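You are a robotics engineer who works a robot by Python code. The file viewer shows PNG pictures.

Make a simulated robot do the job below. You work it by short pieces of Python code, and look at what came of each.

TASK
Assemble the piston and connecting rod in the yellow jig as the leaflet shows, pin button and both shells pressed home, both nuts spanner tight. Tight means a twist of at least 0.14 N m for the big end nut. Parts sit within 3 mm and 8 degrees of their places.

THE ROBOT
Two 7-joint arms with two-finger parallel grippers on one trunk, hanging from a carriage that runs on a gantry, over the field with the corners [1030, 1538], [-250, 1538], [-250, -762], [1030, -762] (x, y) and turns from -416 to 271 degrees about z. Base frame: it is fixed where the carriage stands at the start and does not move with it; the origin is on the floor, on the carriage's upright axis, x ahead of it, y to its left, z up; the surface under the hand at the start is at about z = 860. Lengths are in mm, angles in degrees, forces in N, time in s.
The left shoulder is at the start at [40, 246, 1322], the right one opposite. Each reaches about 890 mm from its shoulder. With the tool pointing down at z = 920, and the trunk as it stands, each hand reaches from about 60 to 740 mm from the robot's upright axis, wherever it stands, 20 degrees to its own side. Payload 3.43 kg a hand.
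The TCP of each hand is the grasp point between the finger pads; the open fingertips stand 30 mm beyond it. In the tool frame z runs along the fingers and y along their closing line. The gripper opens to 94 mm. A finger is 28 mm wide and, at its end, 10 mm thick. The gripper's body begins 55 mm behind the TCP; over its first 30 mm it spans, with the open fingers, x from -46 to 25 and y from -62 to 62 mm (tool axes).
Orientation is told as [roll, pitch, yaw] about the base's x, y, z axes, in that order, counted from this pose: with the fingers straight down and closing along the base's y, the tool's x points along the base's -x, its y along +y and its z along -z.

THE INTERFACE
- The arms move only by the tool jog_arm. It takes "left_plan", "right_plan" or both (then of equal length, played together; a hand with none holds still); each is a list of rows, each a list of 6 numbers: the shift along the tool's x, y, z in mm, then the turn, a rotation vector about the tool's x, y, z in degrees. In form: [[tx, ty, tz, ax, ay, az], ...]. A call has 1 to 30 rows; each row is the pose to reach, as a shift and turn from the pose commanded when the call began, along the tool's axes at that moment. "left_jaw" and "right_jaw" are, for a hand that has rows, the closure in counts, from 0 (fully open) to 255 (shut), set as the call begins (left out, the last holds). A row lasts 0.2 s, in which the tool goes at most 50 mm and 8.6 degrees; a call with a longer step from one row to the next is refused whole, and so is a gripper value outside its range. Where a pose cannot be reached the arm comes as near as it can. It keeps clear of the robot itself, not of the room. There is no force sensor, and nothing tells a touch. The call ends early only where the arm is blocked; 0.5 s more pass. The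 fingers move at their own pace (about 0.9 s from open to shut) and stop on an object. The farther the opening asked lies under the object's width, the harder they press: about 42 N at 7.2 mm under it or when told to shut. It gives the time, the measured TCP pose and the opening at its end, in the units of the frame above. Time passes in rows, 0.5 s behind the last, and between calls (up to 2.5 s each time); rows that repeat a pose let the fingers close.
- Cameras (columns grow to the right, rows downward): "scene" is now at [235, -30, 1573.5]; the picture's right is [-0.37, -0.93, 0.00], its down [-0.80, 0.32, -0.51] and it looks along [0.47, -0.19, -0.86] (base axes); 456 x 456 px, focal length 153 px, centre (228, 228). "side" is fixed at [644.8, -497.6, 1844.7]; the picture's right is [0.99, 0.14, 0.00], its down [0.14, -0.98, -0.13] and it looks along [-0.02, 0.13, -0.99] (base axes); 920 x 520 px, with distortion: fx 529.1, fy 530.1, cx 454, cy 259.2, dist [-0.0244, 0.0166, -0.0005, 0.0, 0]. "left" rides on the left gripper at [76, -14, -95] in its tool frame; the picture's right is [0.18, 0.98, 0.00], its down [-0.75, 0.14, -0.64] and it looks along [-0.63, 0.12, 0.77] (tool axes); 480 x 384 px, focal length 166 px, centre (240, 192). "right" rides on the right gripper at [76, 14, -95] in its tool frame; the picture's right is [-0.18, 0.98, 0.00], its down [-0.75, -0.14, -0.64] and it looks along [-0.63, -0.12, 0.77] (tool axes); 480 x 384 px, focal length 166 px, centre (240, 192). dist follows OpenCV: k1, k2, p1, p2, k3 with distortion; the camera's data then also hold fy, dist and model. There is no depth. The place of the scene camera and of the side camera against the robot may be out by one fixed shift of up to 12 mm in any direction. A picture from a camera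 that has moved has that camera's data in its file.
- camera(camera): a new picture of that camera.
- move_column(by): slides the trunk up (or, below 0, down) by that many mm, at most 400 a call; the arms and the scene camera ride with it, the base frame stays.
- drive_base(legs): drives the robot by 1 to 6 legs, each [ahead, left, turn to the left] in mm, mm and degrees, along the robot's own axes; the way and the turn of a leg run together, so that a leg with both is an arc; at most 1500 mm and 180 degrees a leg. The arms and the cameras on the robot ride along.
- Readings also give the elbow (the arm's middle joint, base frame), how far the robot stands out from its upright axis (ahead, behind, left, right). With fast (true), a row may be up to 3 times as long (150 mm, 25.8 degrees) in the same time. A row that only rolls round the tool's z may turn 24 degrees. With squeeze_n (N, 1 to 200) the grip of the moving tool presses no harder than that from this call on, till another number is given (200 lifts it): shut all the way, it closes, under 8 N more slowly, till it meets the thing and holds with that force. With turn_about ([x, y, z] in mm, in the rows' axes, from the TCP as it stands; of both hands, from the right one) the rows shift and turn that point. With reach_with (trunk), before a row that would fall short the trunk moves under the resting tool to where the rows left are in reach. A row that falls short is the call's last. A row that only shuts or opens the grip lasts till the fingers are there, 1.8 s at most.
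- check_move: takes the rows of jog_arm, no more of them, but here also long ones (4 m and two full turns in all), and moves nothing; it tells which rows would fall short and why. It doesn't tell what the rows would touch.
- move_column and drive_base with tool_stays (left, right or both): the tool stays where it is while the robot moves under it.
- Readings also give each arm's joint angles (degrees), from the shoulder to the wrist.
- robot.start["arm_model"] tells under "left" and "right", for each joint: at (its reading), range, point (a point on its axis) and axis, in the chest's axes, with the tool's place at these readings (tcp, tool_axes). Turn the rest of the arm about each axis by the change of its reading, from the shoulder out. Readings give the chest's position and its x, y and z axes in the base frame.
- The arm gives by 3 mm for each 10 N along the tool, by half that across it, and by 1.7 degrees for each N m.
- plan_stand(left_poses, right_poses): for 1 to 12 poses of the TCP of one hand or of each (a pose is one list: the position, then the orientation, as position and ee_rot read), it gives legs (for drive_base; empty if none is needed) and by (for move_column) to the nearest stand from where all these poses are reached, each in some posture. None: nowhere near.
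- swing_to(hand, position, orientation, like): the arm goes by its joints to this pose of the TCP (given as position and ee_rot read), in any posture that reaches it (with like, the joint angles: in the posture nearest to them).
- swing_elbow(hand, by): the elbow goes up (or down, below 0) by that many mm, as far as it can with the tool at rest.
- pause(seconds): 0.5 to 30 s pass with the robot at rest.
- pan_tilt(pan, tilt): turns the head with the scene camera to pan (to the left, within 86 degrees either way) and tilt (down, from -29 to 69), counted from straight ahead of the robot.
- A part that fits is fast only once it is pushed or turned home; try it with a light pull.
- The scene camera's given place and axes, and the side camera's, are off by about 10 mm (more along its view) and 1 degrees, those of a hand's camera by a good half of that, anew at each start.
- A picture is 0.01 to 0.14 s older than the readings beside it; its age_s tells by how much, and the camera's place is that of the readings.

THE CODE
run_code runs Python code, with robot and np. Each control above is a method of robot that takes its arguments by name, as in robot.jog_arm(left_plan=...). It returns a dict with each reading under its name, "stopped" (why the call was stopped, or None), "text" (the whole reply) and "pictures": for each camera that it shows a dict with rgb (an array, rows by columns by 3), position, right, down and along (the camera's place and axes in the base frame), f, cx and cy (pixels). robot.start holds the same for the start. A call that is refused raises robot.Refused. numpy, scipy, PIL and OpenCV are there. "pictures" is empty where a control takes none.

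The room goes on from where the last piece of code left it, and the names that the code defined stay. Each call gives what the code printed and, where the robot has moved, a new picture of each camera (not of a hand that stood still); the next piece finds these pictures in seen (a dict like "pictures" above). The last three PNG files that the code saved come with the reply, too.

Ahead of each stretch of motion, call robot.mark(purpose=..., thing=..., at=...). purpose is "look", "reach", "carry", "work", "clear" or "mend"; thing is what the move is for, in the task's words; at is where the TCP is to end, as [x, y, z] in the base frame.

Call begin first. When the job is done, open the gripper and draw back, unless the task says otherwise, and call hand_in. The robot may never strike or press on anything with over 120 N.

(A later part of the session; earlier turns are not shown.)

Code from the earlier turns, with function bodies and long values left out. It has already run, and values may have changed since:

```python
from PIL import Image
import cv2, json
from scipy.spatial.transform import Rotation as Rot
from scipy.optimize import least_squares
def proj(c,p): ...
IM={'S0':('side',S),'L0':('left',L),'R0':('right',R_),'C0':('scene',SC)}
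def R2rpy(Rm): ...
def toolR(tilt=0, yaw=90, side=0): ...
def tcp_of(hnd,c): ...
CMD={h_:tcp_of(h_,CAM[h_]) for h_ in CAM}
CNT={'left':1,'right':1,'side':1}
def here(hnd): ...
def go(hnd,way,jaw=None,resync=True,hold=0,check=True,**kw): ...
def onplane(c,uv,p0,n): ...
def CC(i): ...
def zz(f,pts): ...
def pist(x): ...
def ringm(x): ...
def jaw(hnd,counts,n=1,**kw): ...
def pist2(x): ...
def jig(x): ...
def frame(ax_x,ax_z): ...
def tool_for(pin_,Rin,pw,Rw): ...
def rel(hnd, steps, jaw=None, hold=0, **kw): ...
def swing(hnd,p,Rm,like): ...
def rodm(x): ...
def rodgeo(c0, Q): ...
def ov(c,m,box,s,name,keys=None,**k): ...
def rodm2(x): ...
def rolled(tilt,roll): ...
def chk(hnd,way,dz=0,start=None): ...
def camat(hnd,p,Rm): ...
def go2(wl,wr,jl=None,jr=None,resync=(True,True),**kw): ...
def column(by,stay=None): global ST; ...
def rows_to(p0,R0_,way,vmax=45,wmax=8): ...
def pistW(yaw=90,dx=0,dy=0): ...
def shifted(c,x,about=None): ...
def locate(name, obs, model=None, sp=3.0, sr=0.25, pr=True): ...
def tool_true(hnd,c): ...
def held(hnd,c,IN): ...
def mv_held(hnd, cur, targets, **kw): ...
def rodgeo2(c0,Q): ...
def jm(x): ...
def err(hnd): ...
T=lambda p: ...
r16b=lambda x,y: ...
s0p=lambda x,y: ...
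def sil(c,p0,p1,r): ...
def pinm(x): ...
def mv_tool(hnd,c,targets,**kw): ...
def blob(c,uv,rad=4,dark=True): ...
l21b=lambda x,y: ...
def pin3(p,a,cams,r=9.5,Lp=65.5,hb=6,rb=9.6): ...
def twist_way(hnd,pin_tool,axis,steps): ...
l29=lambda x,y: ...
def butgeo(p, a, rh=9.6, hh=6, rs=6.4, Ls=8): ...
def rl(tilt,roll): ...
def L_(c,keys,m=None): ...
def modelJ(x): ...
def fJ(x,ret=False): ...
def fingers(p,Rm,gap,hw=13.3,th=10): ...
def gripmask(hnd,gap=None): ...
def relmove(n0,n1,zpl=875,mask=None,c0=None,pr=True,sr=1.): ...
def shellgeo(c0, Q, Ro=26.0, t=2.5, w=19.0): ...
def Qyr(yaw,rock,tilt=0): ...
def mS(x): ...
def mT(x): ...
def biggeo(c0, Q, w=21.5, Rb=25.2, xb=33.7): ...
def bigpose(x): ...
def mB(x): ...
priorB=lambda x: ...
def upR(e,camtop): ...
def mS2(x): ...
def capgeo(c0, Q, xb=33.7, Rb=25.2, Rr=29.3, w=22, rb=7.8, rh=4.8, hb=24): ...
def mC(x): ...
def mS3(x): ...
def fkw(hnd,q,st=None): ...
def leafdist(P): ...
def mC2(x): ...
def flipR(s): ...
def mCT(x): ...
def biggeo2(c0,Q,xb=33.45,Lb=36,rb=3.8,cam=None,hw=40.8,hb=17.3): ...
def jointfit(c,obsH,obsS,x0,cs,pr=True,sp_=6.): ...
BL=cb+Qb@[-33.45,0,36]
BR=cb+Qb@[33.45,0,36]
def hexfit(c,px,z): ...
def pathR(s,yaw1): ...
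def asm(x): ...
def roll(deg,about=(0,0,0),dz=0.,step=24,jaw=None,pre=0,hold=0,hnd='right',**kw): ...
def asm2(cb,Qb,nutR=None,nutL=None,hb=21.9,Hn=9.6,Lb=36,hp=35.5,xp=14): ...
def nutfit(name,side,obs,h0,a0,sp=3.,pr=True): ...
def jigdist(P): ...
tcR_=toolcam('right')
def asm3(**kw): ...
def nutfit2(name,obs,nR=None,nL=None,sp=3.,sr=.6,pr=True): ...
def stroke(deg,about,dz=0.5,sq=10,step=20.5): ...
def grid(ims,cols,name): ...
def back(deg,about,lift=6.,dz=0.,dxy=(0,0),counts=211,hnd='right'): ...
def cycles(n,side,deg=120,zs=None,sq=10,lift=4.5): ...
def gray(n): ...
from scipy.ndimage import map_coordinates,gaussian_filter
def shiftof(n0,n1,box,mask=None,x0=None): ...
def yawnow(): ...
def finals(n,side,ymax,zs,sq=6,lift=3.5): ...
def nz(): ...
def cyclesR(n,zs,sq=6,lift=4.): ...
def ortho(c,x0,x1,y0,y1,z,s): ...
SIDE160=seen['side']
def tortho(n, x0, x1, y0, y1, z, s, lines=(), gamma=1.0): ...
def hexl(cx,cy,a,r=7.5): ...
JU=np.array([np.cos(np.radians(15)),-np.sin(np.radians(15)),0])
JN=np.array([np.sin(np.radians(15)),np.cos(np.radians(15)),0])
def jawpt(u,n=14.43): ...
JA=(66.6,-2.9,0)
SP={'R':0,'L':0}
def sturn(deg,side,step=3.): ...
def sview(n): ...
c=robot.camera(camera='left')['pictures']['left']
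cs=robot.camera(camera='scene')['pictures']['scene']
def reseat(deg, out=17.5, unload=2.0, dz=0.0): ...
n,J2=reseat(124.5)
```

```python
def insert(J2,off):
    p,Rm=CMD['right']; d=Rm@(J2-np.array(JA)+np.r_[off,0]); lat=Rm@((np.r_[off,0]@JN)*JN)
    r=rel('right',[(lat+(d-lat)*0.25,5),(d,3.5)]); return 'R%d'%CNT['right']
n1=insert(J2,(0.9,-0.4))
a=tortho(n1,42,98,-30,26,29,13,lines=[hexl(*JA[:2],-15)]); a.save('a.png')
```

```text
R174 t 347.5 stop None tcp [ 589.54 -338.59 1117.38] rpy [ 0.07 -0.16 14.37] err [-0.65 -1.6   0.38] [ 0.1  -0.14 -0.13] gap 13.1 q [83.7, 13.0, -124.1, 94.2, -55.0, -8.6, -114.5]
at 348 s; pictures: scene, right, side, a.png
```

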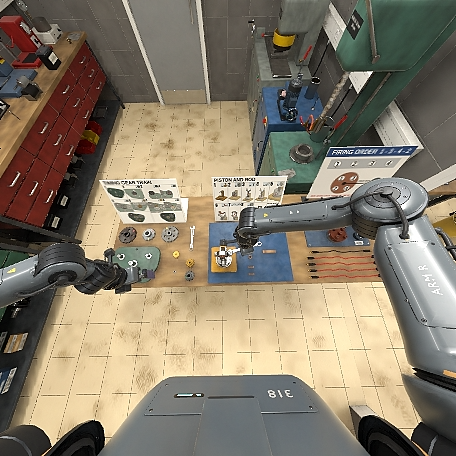

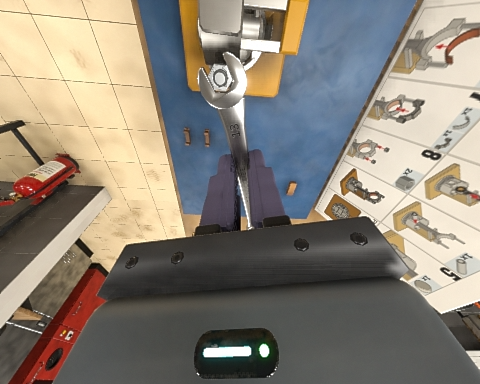

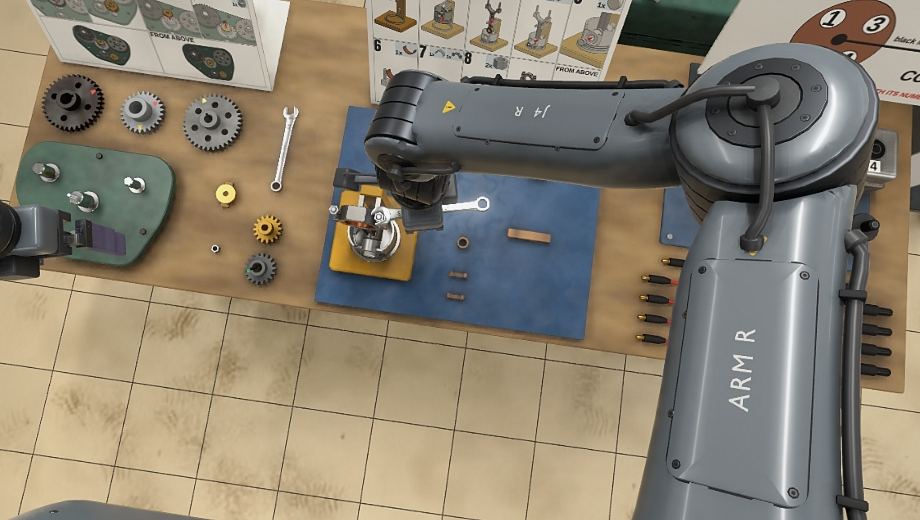

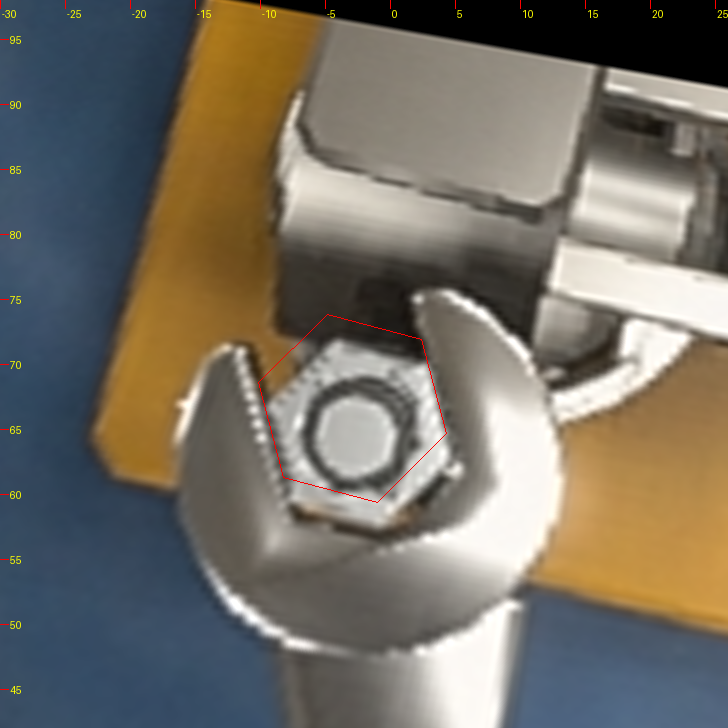

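```python
def padtwist(n,side,nut=(65.3,-2.6)):
    # direction of the cap's crown as seen from the nut, from the crown's three visible edges
    hnd,c=IM[n]; yaw=R2rpy(tcp_of('right',c)[1])[2]; g=gaussian_filter(gray(n),.6)
    base=(yaw-(0 if side=='R' else 180))   # angle of the crown's direction in the tool plan (toward +y positive)
    best=[]
    for tw in np.arange(-16,8.01,.25):
        a=np.radians(base-tw); u=np.array([np.cos(a),np.sin(a)]); v=np.array([-u[1],u[0]]); sc=0
        for (p0,d0,nrm,ts,offs) in [(20.2*u,v,u,np.linspace(-8,8,17),np.arange(-2,2.1,.25)),(10.7*v,u,v,np.linspace(22,44,23),np.arange(-2,2.1,.25)),(-10.7*v,u,v,np.linspace(22,44,23),np.arange(-2,2.1,.25))]:
            P=np.array(nut)+p0+ts[None,:,None]*d0+offs[:,None,None]*nrm; uv=proj(tcR_,np.c_[P.reshape(-1,2),np.full(P.shape[0]*P.shape[1],25.7)])
            ok=((uv[:,1]>1)&(uv[:,0]>1)).reshape(P.shape[:2]).all(0)
            if ok.sum()<5: continue
            I=map_coordinates(g,[uv[:,1],uv[:,0]],order=1).reshape(P.shape[:2])[:,ok]; pr=I.mean(1); sc+=np.sum(np.diff(pr)**2)*ok.sum()
        best.append((sc,tw))
    return max(best)[1]
print([(n,padtwist(n,'R',nut=(66.2,-2.8))) for n in ('R166','R167','R168','R169','R170','R171','R172','R174')])
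```

```text
[('R166', np.float64(-1.0)), ('R167', np.float64(-1.25)), ('R168', np.float64(-1.75)), ('R169', np.float64(-0.75)), ('R170', np.float64(-1.5)), ('R171', np.float64(-1.25)), ('R172', np.float64(-1.25)), ('R174', np.float64(-3.0))]
at 348 s; pictures: none, as the robot has not moved
```

```python
JA=(65.6,-2.6,0)
def sidenut(ref,box):
    cur=robot.camera(camera='side')['pictures']['side']; IM['_s0']=('side',ref); IM['_s1']=('side',cur)
    s=shiftof('_s0','_s1',box); a=gray('_s0')[box[1]:box[3],box[0]:box[2]]; X,Y=np.meshgrid(np.arange(box[0],box[2]),np.arange(box[1],box[3]))
    b=map_coordinates(gray('_s1'),[Y+s[1],X+s[0]],order=1); cc=np.corrcoef(a.ravel(),b.ravel())[0,1]; del IM['_s0'],IM['_s1']
    return s,cc
def tighten(side,steps,step=3.):
    ims=[]
    for d in steps:
        r=roll(d,about=JA,step=step); SP[side]+=d; n='R%d'%CNT['right']; tw=padtwist(n,side,nut=JA[:2])
        ye=np.degrees(Rot.from_matrix(here('right')[1]@CMD['right'][1].T).as_rotvec())[2]
        s,cc=sidenut(SIDE160,(327,203,339,215) if side=='R' else (372,209,384,221))
        print('   turned',SP[side],'yaw',yawnow().round(1),'twist',tw,'yaw err',ye.round(2),'other nut px',s.round(1),round(cc,2))
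        ims.append(tortho(n,42,98,-30,26,29,8,lines=[hexl(*JA[:2],-15)]))
        if tw<=-4 or ye>0.75 or (cc>0.85 and abs(s[1])>2.2) or r['stopped'] or r['right_finger_gap']>13.5: print('STOP'); break
    grid(ims,min(4,len(ims)),'a.png')
tighten('R',[18,15,15,15,15,15,15,15])
```

```text
R175 t 349.1 stop None tcp [ 591.68 -356.3  1116.35] rpy [ 0.05  0.17 -3.29] err [-1.28  1.04 -0.65] [0.06 0.17 0.21] gap 13.1 q [81.2, 15.6, -121.0, 97.6, -57.7, -12.6, -96.4]
   turned 126 yaw 356.5 twist -2.0 yaw err 0.21 other nut px [ 0.8 -0.4] 0.94
R176 t 350.7 stop None tcp [ 590.35 -375.01 1117.56] rpy [ -0.09  -0.04 -18.14] err [-0.01 -0.73  0.56] [-0.1  -0.01  0.36] gap 13.1 q [78.8, 16.7, -118.4, 100.1, -60.3, -15.8, -80.3]
   turned 141 yaw 341.5 twist -2.5 yaw err 0.36 other nut px [0.4 0.4] 0.9
R177 t 352.2 stop None tcp [ 583.53 -389.9  1115.94] rpy [ -0.25  -0.14 -33.21] err [ 0.06  0.07 -1.06] [-0.28  0.02  0.29] gap 13.1 q [76.4, 16.8, -115.7, 101.3, -63.2, -18.1, -64.1]
   turned 156 yaw 326.5 twist -2.5 yaw err 0.29 other nut px [ 1.  -0.4] 0.95
R178 t 353.5 stop None tcp [ 572.58 -404.72 1117.76] rpy [  0.07   0.23 -48.54] err [-0.16 -1.38  0.76] [ 0.22  0.1  -0.04] gap 13.1 q [73.8, 16.2, -113.2, 102.5, -65.8, -21.2, -47.0]
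   turned 171 yaw 311.5 twist -1.75 yaw err -0.04 other nut px [ 0.6 -0.3] 0.93
R179 t 354.7 stop None tcp [ 559.01 -414.09 1116.93] rpy [  0.09   0.1  -63.07] err [ 0.09 -0.62 -0.07] [ 0.13 -0.04  0.43] gap 13.1 q [71.4, 14.7, -110.7, 102.2, -68.6, -23.1, -30.8]
   turned 186 yaw 296.5 twist -2.5 yaw err 0.43 other nut px [1.  0.9] 0.39
R180 t 356.1 stop None tcp [ 543.24 -419.4  1117.33] rpy [ -0.07  -0.24 -77.97] err [0.29 0.3  0.33] [-0.25  0.02  0.53] gap 13.1 q [69.1, 12.9, -108.0, 100.7, -71.3, -23.9, -15.4]
   turned 201 yaw 281.5 twist -4.25 yaw err 0.53 other nut px [2.8 4.5] -0.39
STOP
at 356 s; pictures: scene, right, side, a.png
```

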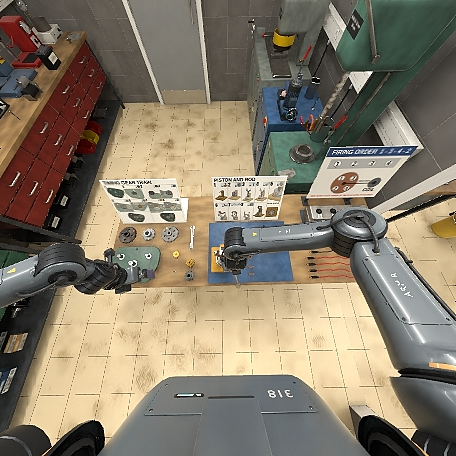

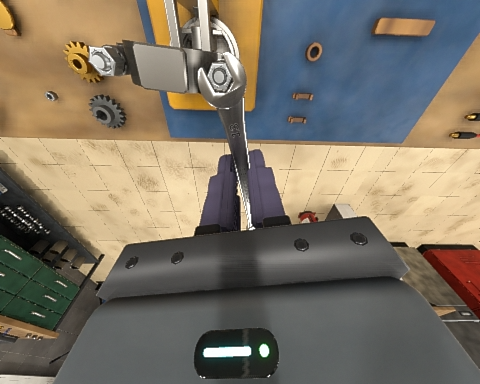

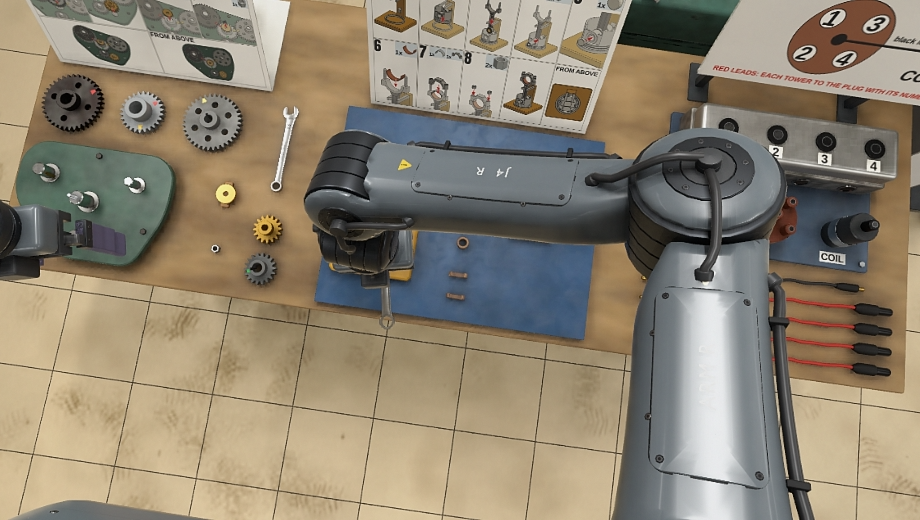

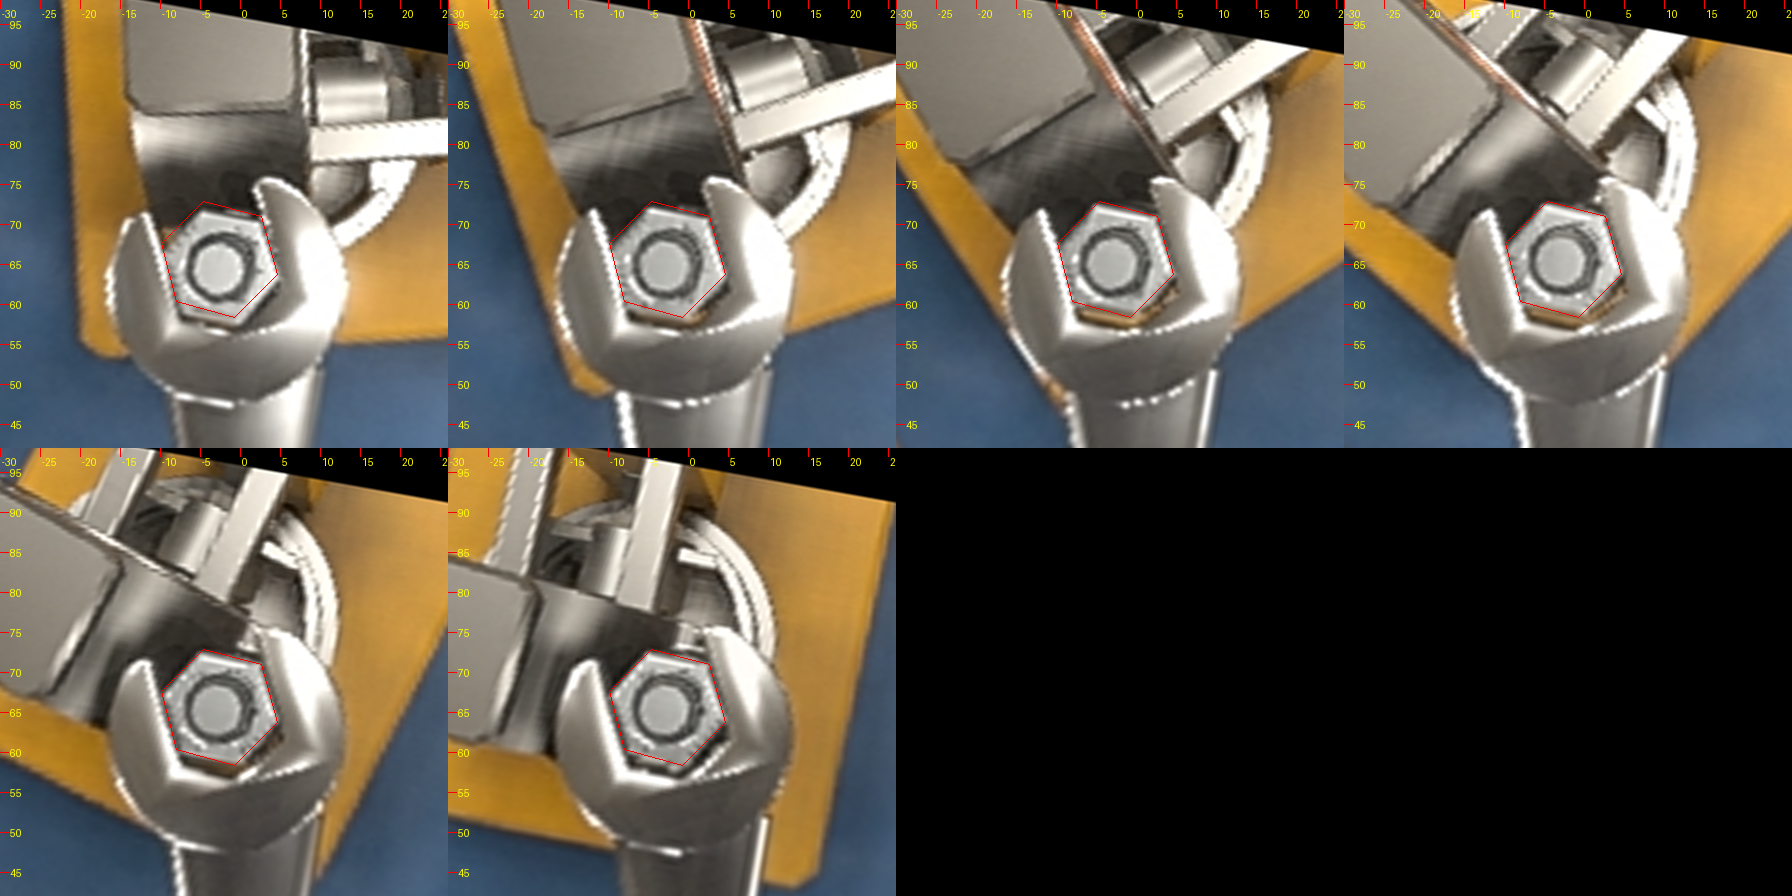

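```python
grid([tortho(m_,45,102,-85,20,29,9) for m_ in ('R179','R180')],1,'a.png')
grid([tortho(m_,20,80,-20,16,29,12) for m_ in ('R165','R173','R171','R180')],4,'b.png')
```

```text
at 356 s; pictures: a.png, b.png
```

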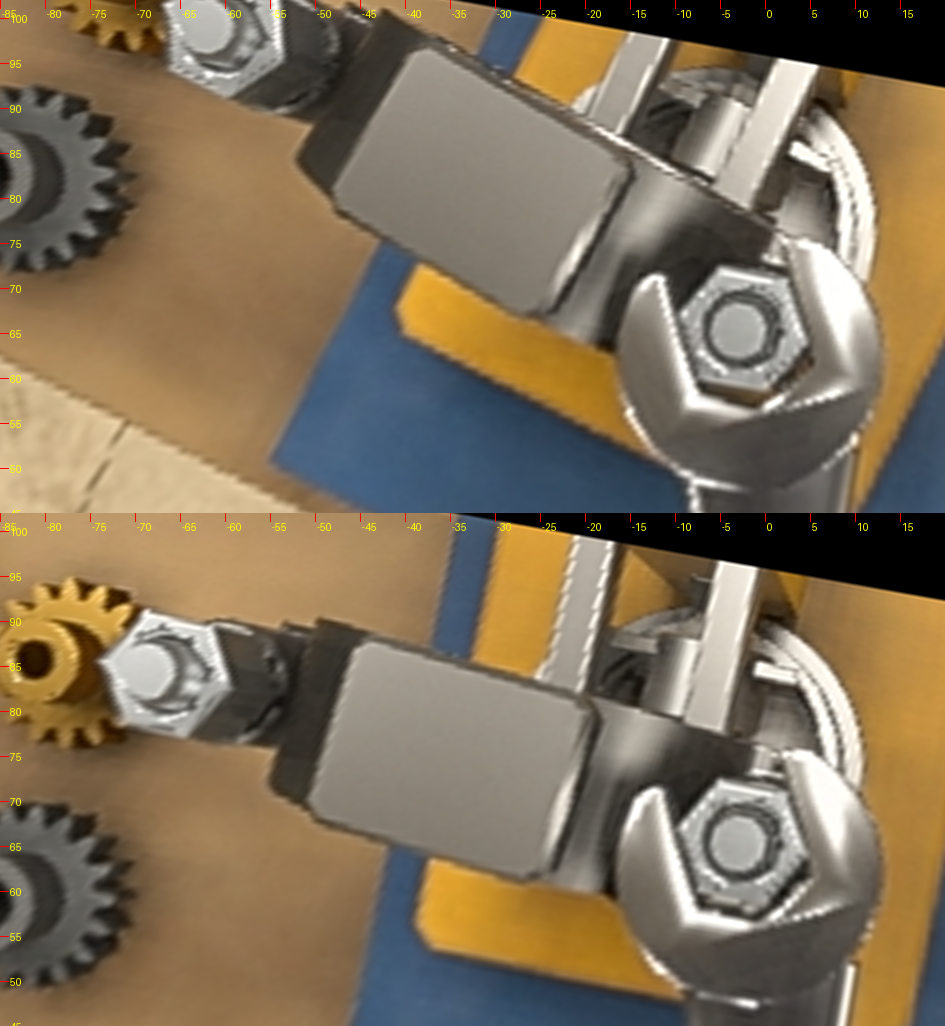

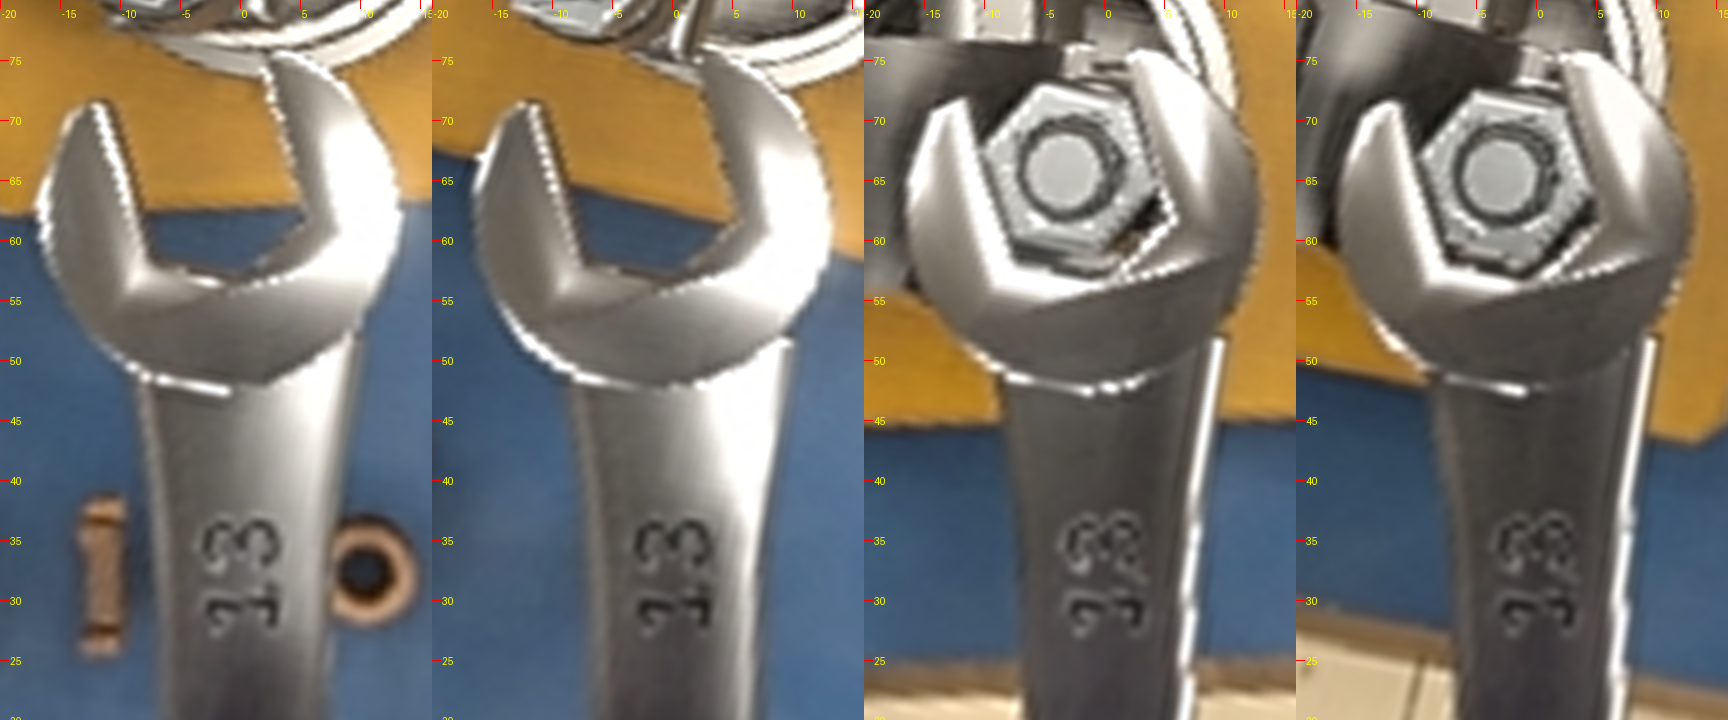

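```python
def step(d,side):
    n0='R%d'%CNT['right']; p0,R0c=CMD['right']; r=roll(d,about=JA,step=2.3); SP[side]+=d; n='R%d'%CNT['right']; tw=padtwist(n,side,nut=JA[:2])
    ye=np.degrees(Rot.from_matrix(here('right')[1]@CMD['right'][1].T).as_rotvec())[2]
    print('   turned',SP[side],'yaw',yawnow().round(1),'twist',tw,'yaw err',ye.round(2),'err in tool',(CMD['right'][1].T@err('right')).round(2))
    return n0,n
n0,n=step(9,'R')
grid([tortho(m_,45,102,-85,20,29,9) for m_ in (n0,n)],1,'a.png')
```

```text
R181 t 357.4 stop None tcp [ 533.46 -421.58 1118.18] rpy [  0.13  -0.25 -87.12] err [ 0.67 -0.22  1.18] [-0.24 -0.14  0.38] gap 13.1 q [69.1, 10.9, -108.2, 99.4, -71.4, -23.6, -5.4]
   turned 210 yaw 272.5 twist -5.0 yaw err 0.38 err in tool [-0.25  0.66 -1.18]
at 357 s; pictures: scene, right, side, a.png
```

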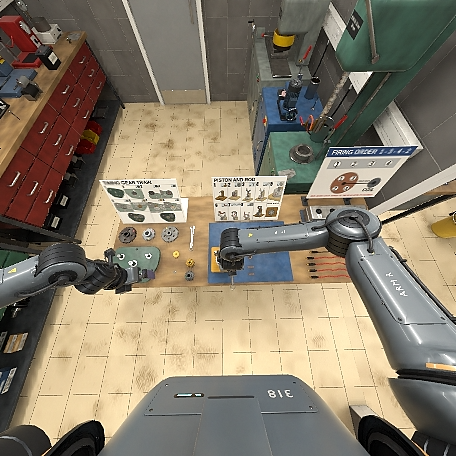

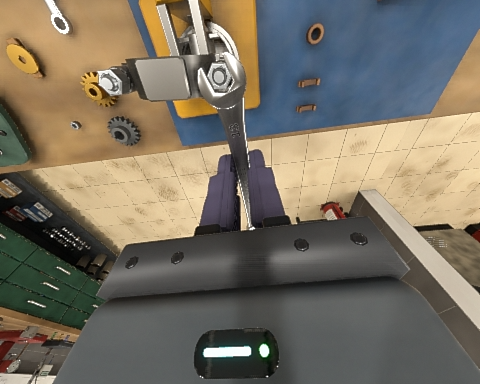

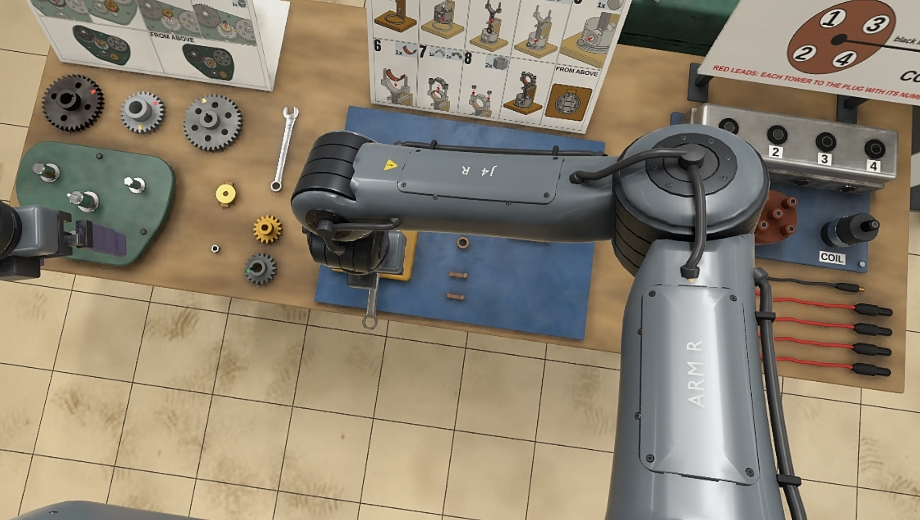

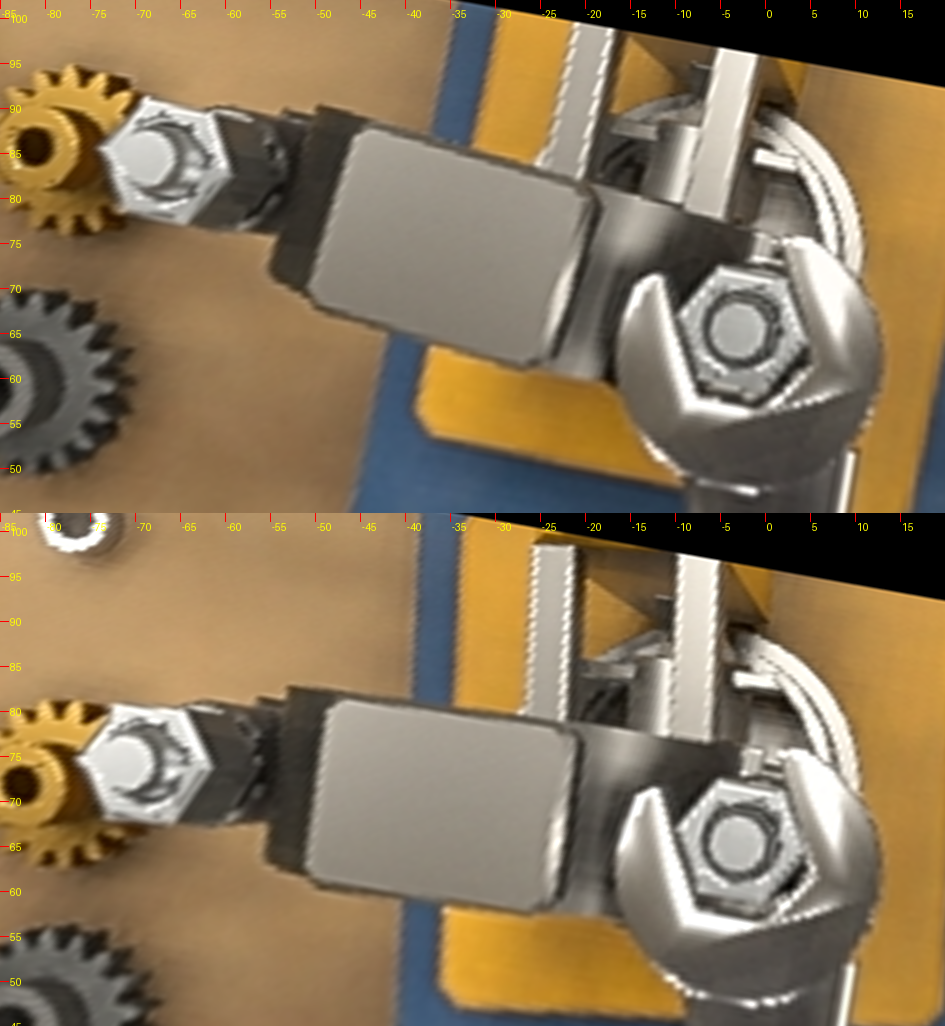

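```python
n0,n=step(11,'R')
grid([tortho(m_,40,97,-85,20,29,9) for m_ in (n0,n)],1,'a.png')
```

```text
R182 t 358.7 stop None tcp [ 521.75 -421.92 1118.72] rpy [  0.25  -0.3  -97.84] err [ 1.55 -0.73  1.72] [-0.33 -0.21  0.66] gap 13.1 q [70.2, 8.3, -109.8, 98.0, -70.3, -22.2, 6.6]
   turned 221 yaw 261.5 twist -5.75 yaw err 0.66 err in tool [-0.49  1.64 -1.72]
at 359 s; pictures: scene, right, side, a.png
```

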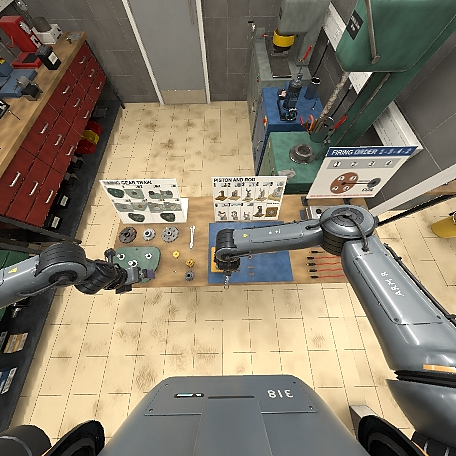

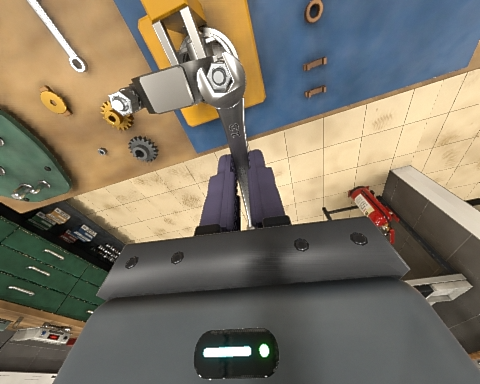

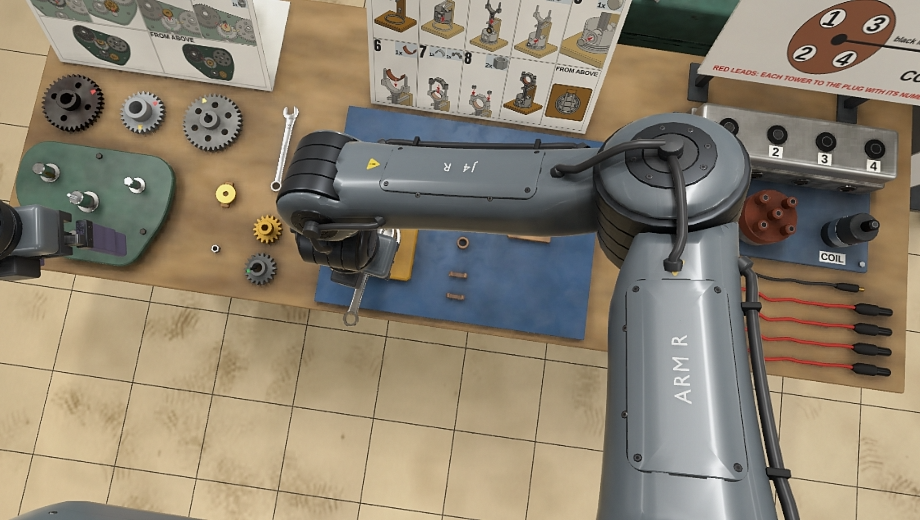

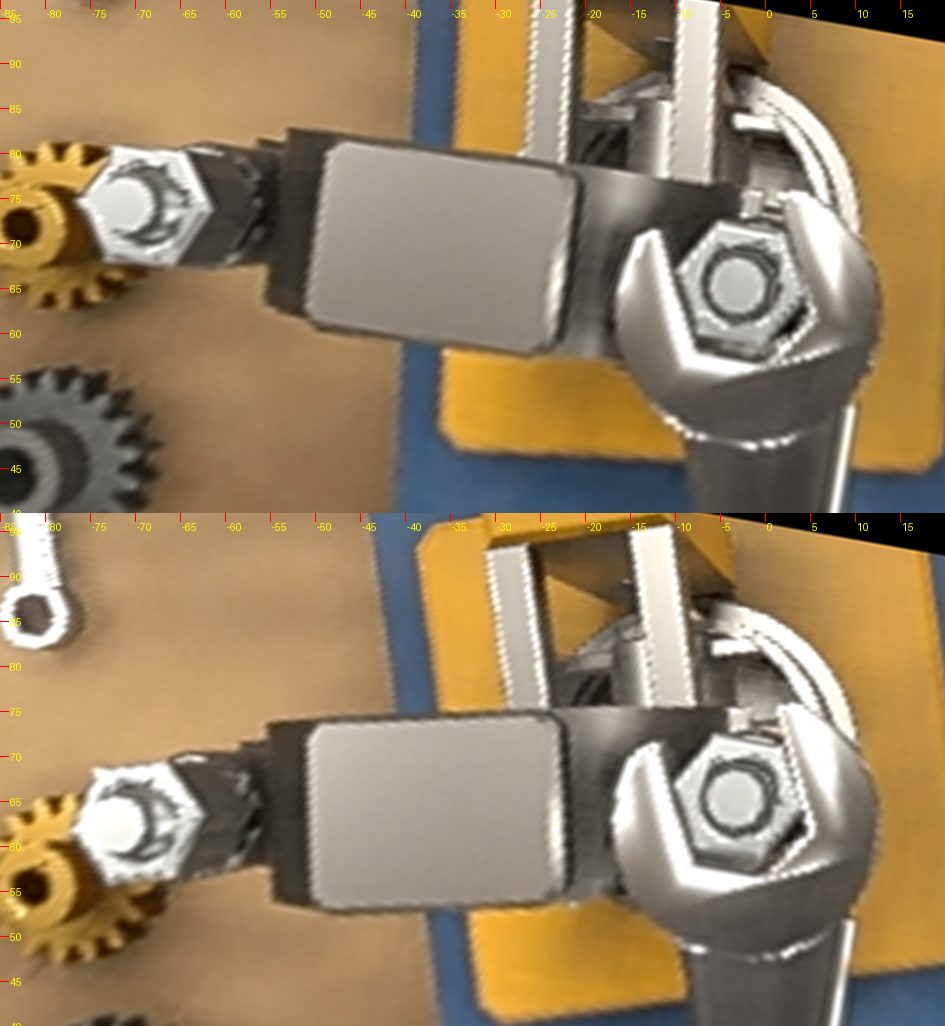

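```python
def twoview(n0,n1,pr=True):
    # pose of picture n1 relative to n0 from floor, table and jig features; returns the corrected camera of n1 (n0 taken as exact)
    c0,c1=CC(n0),CC(n1); g0=gray(n0).astype(np.uint8); g1=gray(n1).astype(np.uint8)
    m=gripmask('right').copy(); m[228:]=0; m[40:230,190:290]=0; m[20:150,85:250]=0
    f0=cv2.goodFeaturesToTrack(g0,400,0.01,4,mask=m)[:,0]
    Pt,t=onplane(c0,f0,[0,0,866],[0,0,1]); ontab=(t>0)&(Pt[:,1]>-490)
    Pf,tf=onplane(c0,f0,[0,0,0],[0,0,1]); P=np.where(ontab[:,None],Pt,Pf); ok=ontab|(tf>0); f0=f0[ok]; P=P[ok]; ontab=ontab[ok]
    out=[]
    for uv,Pw,ot in zip(f0,P,ontab):
        X,Y=np.meshgrid(np.arange(-5,6)+uv[0],np.arange(-5,6)+uv[1]); q=np.c_[X.ravel(),Y.ravel()]
        W,_=onplane(c0,q,[0,0,Pw[2]],[0,0,1]); u1=proj(c1,W); A=map_coordinates(g0.astype(float),[q[:,1],q[:,0]],order=1)
        if u1.min()<4 or u1[:,0].max()>475 or u1[:,1].max()>226: continue
        G=gaussian_filter(g1.astype(float),.3)
        s=least_squares(lambda x:map_coordinates(G,[u1[:,1]+x[1],u1[:,0]+x[0]],order=1)*x[2]+x[3]-A,[0,0,1,0],x_scale=[1,1,.1,10],diff_step=None,max_nfev=25)
        B=map_coordinates(G,[u1[:,1]+s.x[1],u1[:,0]+s.x[0]],order=1)
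        if np.corrcoef(A,B)[0,1]>0.9 and np.abs(s.x[:2]).max()<3.5: out.append((Pw,u1[60]+s.x[:2],ot))
    P=np.array([o[0] for o in out]); U=np.array([o[1] for o in out])
    s=least_squares(lambda x:((proj(shifted(c1,x),P)-U)/.15).ravel(),np.zeros(6),loss='cauchy'); c2=shifted(c1,s.x)
    if pr: print(n0,n1,'n',len(P),'table',sum(o[2] for o in out),'shift',s.x.round(2),'med',np.median(np.abs(proj(c2,P)-U)).round(2))
    return c2
def cmd_at(yaw,nut,J): R_=toolR(0,yaw); return nut-R_@np.array(J),R_
pC,RC=CMD['right']; nutC=pC+RC@np.array(JA)
c171=CC('R171'); p171,R171=tool_true('right',c171)
for n,y in (('R179',296.5),('R180',281.5),('R181',272.5),('R182',261.5),('R172',None),('R170',None)):
    c2=twoview('R171',n); p,Rm=tool_true('right',c2)
    print('    nut point',(p+Rm@np.array([65.6,-2.6,29])).round(2),'tcp',p.round(2),'yaw',R2rpy(Rm).round(2), '' if y is None else ('tcp-cmd',(p-cmd_at(y,nutC,JA)[0]).round(2),'yaw-cmd',((R2rpy(Rm)[2]-y+180)%360-180).round(2)))
print(p171+R171@np.array([65.6,-2.6,29]),nutC,R2rpy(R171))
```

```text
R171 R179 n 36 table 16 shift [-0.55 -0.04  2.22  0.12 -0.05  0.03] med 0.15
    nut point [ 526.58 -356.53 1090.22] tcp [ 558.59 -413.95 1119.02] yaw [  0.19   0.18 -63.04] ('tcp-cmd', array([-0.33, -0.47,  2.02]), 'yaw-cmd', np.float64(0.46))
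R171 R180 n 52 table 21 shift [ 0.16  0.18  1.96  0.07 -0.11  0.03] med 0.12
    nut point [ 527.44 -355.58 1089.97] tcp [ 543.64 -419.1  1119.2 ] yaw [  0.06  -0.2  -77.94] ('tcp-cmd', array([0.68, 0.59, 2.2 ]), 'yaw-cmd', np.float64(0.56))
R171 R181 n 112 table 53 shift [0.22 0.24 0.83 0.1  0.02 0.05] med 0.14
    nut point [ 527.83 -355.88 1089.71] tcp [ 533.71 -421.19 1118.88] yaw [  0.12  -0.15 -87.08] ('tcp-cmd', array([0.93, 0.16, 1.88]), 'yaw-cmd', np.float64(0.42))
R171 R182 n 125 table 69 shift [ 0.31  0.39 -0.09  0.11  0.07  0.04] med 0.11
    nut point [ 528.4  -356.13 1089.28] tcp [ 522.   -421.37 1118.51] yaw [  0.17  -0.2  -97.8 ] ('tcp-cmd', array([ 1.8 , -0.17,  1.51]), 'yaw-cmd', np.float64(0.7))
R171 R172 n 101 table 57 shift [1.18 0.27 0.84 0.01 0.1  0.06] med 0.14
    nut point [ 526.76 -356.39 1088.99] tcp [ 507.26 -419.07 1118.  ] yaw [  -0.24   -0.02 -109.66] 
R171 R170 n 40 table 18 shift [ 0.52 -0.47  2.45  0.16 -0.09  0.14] med 0.14
    nut point [ 526.29 -355.9  1089.78] tcp [ 552.6  -416.06 1118.75] yaw [  0.18   0.04 -68.56] 
[ 526.82 -356.69 1088.68] [ 527.33 -355.93 1117.  ] [ -0.05   0.1  -90.81]
at 359 s; pictures: none, as the robot has not moved
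```

```python
n0,n=step(-14,'R')
grid([tortho(m_,40,97,-85,20,29,9) for m_ in (n0,n)],1,'a.png')
```

```text
R183 t 360.4 stop None tcp [ 535.8  -420.83 1117.35] rpy [ -0.04  -0.42 -84.83] err [-0.4   0.15  0.35] [-0.42 -0.   -0.33] gap 13.1 q [71.9, 10.5, -111.8, 100.3, -68.1, -21.5, -6.6]
   turned 207 yaw 275.5 twist 2.0 yaw err -0.33 err in tool [ 0.18 -0.38 -0.35]
at 360 s; pictures: scene, right, side, a.png
```

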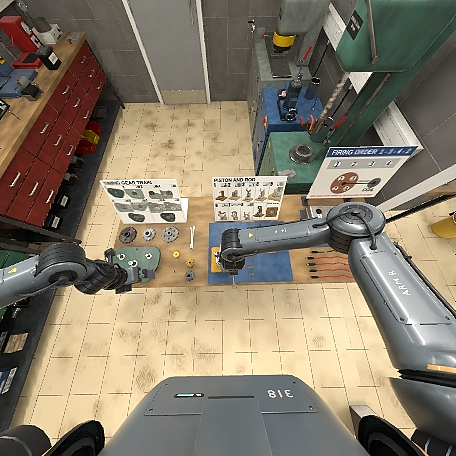

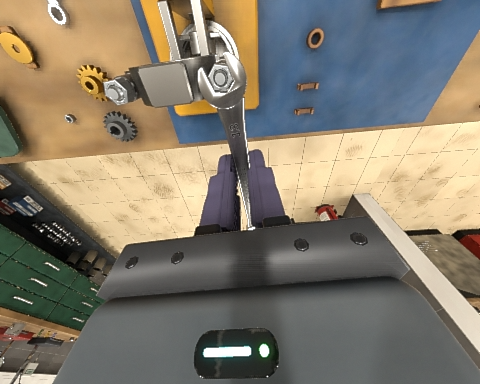

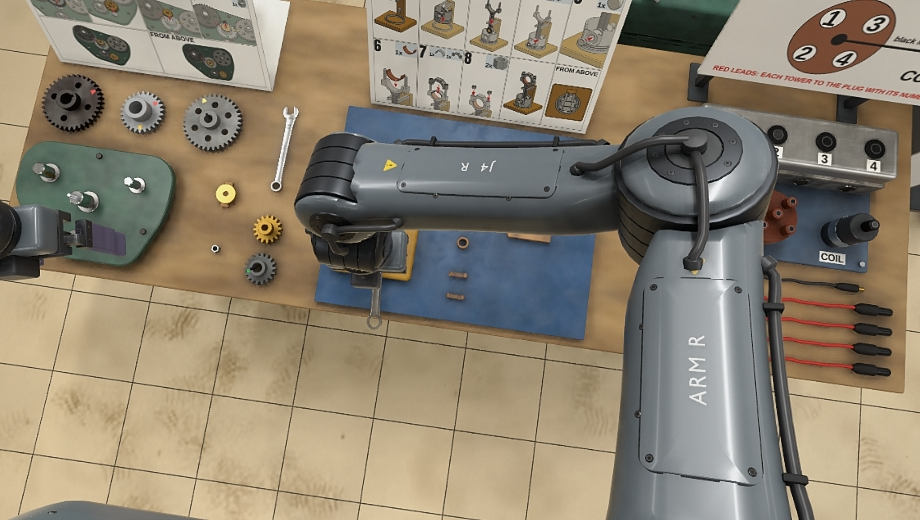

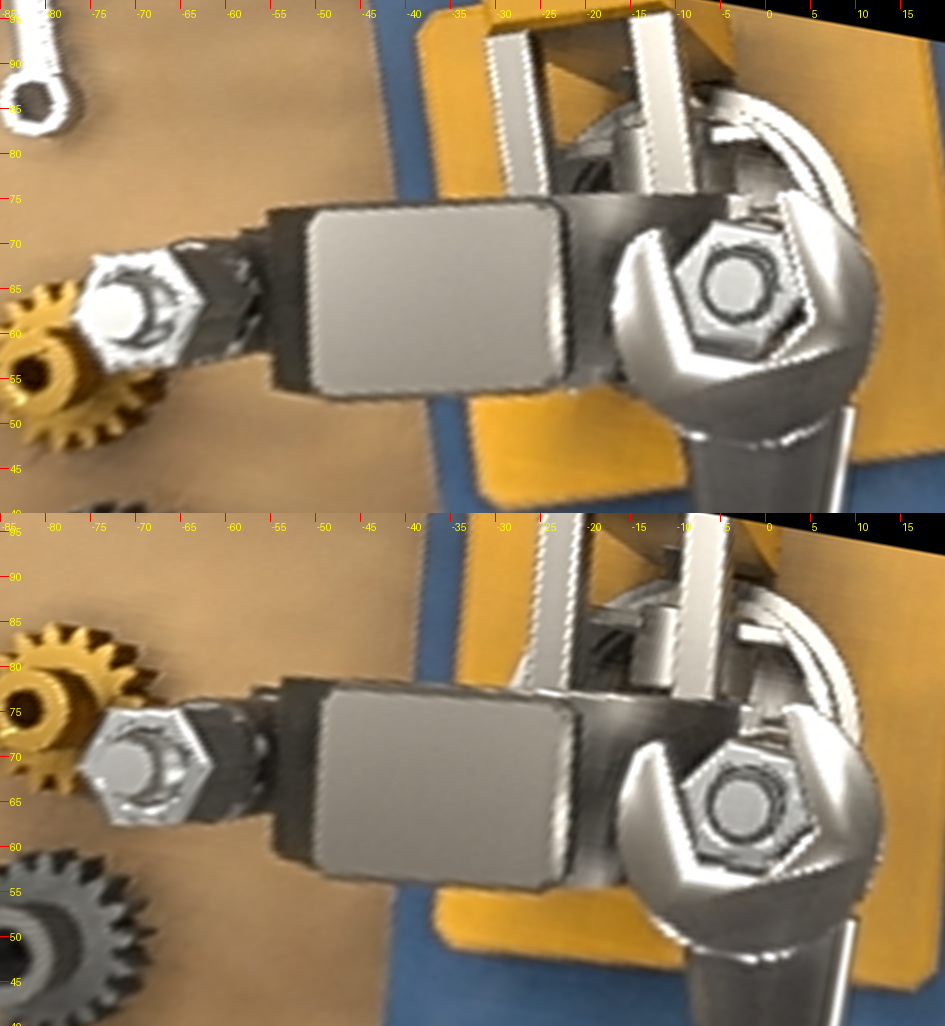

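```python
p,Rm=CMD['right']; nutR_=p+Rm@np.array(JA); yl=229.5; Rl=toolR(0,yl)
nutL_=np.array([460.2,-355.5,1116.5]); JAv=np.array(JA); J2=JAv+20*JU
def at_(jc,yaw): R_=toolR(0,yaw); return (np.array(jc)-R_@JAv,R_)
way=[(p-Rm@(8*JU),Rm,4),(p-Rm@(30*JU),Rm,12),at_([494,-394,1117.],252)+(30,8),(nutL_-Rl@(JAv+31*JU),Rl,30,8),(nutL_-Rl@J2,Rl,6)]
robot.mark(purpose='carry',thing='spanner',at=(nutL_-Rl@JAv).tolist())
r=go('right',way,resync=False)
n='R%d'%CNT['right']; tortho(n,42,100,-30,50,29,12,lines=[hexl(*J2[:2],-15)]).save('a.png')
```

```text
R184 t 363.3 stop None tcp [ 410.61 -424.3  1117.07] rpy [  -0.03   -0.14 -130.18] err [-0.36  0.82  0.57] [-0.09  0.12  0.32] gap 13.1 q [68.4, -9.9, -108.9, 79.9, -71.4, -18.2, 40.0]
at 364 s; pictures: scene, right, side, a.png
```

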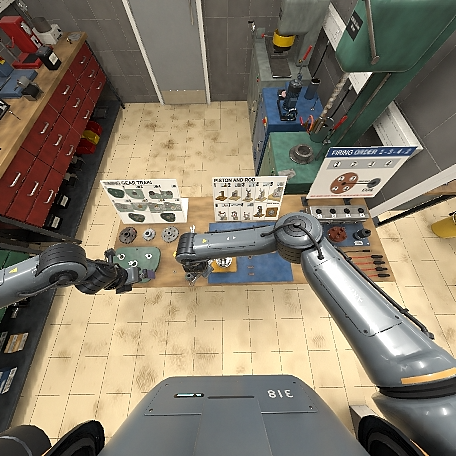

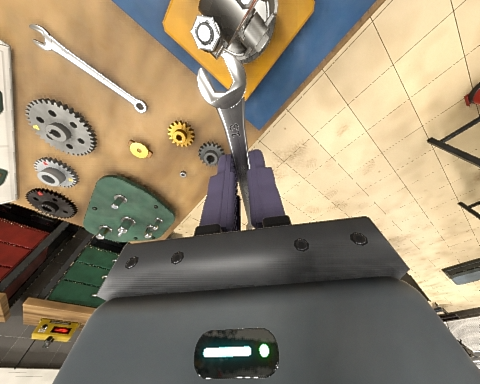

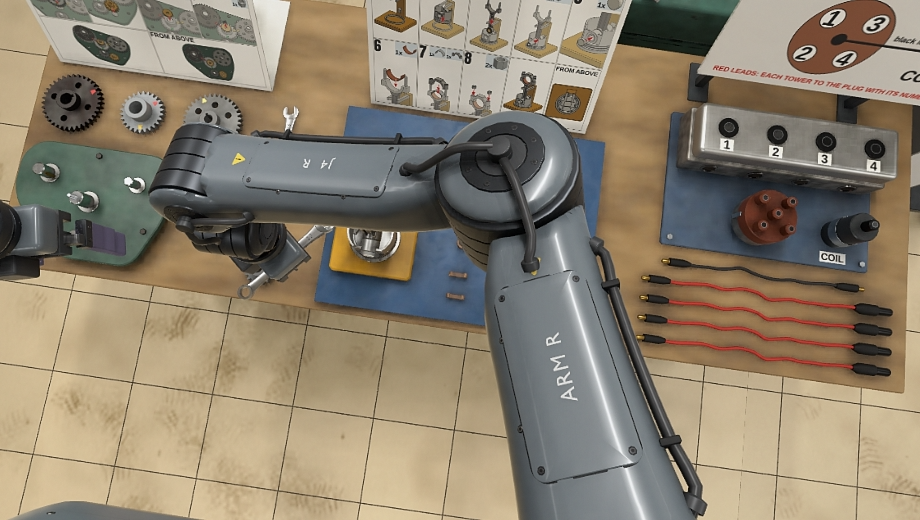

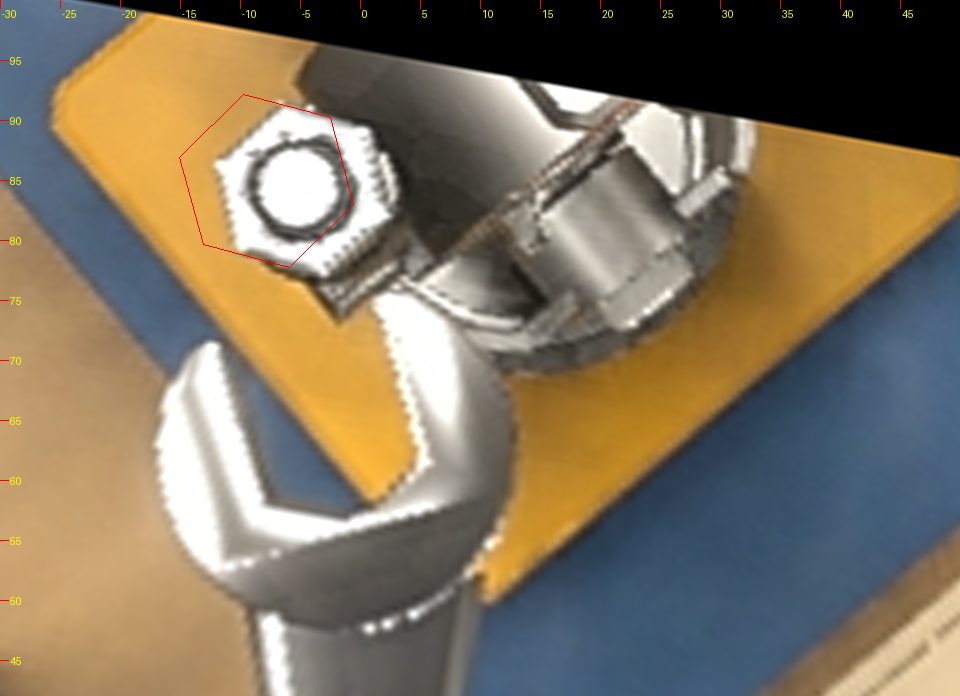

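```python
p,Rm=CMD['right']; off=np.array([-0.8,3.2,0]); d=Rm@(J2-JAv+off-0.3*JU); lat=Rm@((off@JN)*JN)
r=rel('right',[(lat+(d-lat)*0.12,5),(lat+(d-lat)*0.3,4),(d,3.3)]); n='R%d'%CNT['right']
tortho(n,42,100,-30,50,29,12,lines=[hexl(*JA[:2],-15)]).save('a.png'); print(padtwist(n,'L',JA[:2]))
```

```text
R185 t 366.1 stop None tcp [ 417.59 -412.24 1117.43] rpy [  -0.21   -0.52 -129.47] err [-3.77 -2.21  0.93] [-0.26  0.5   1.03] gap 13.1 q [69.1, -8.2, -108.7, 79.8, -70.5, -17.4, 37.3]
-0.5
at 366 s; pictures: scene, right, side, a.png
```

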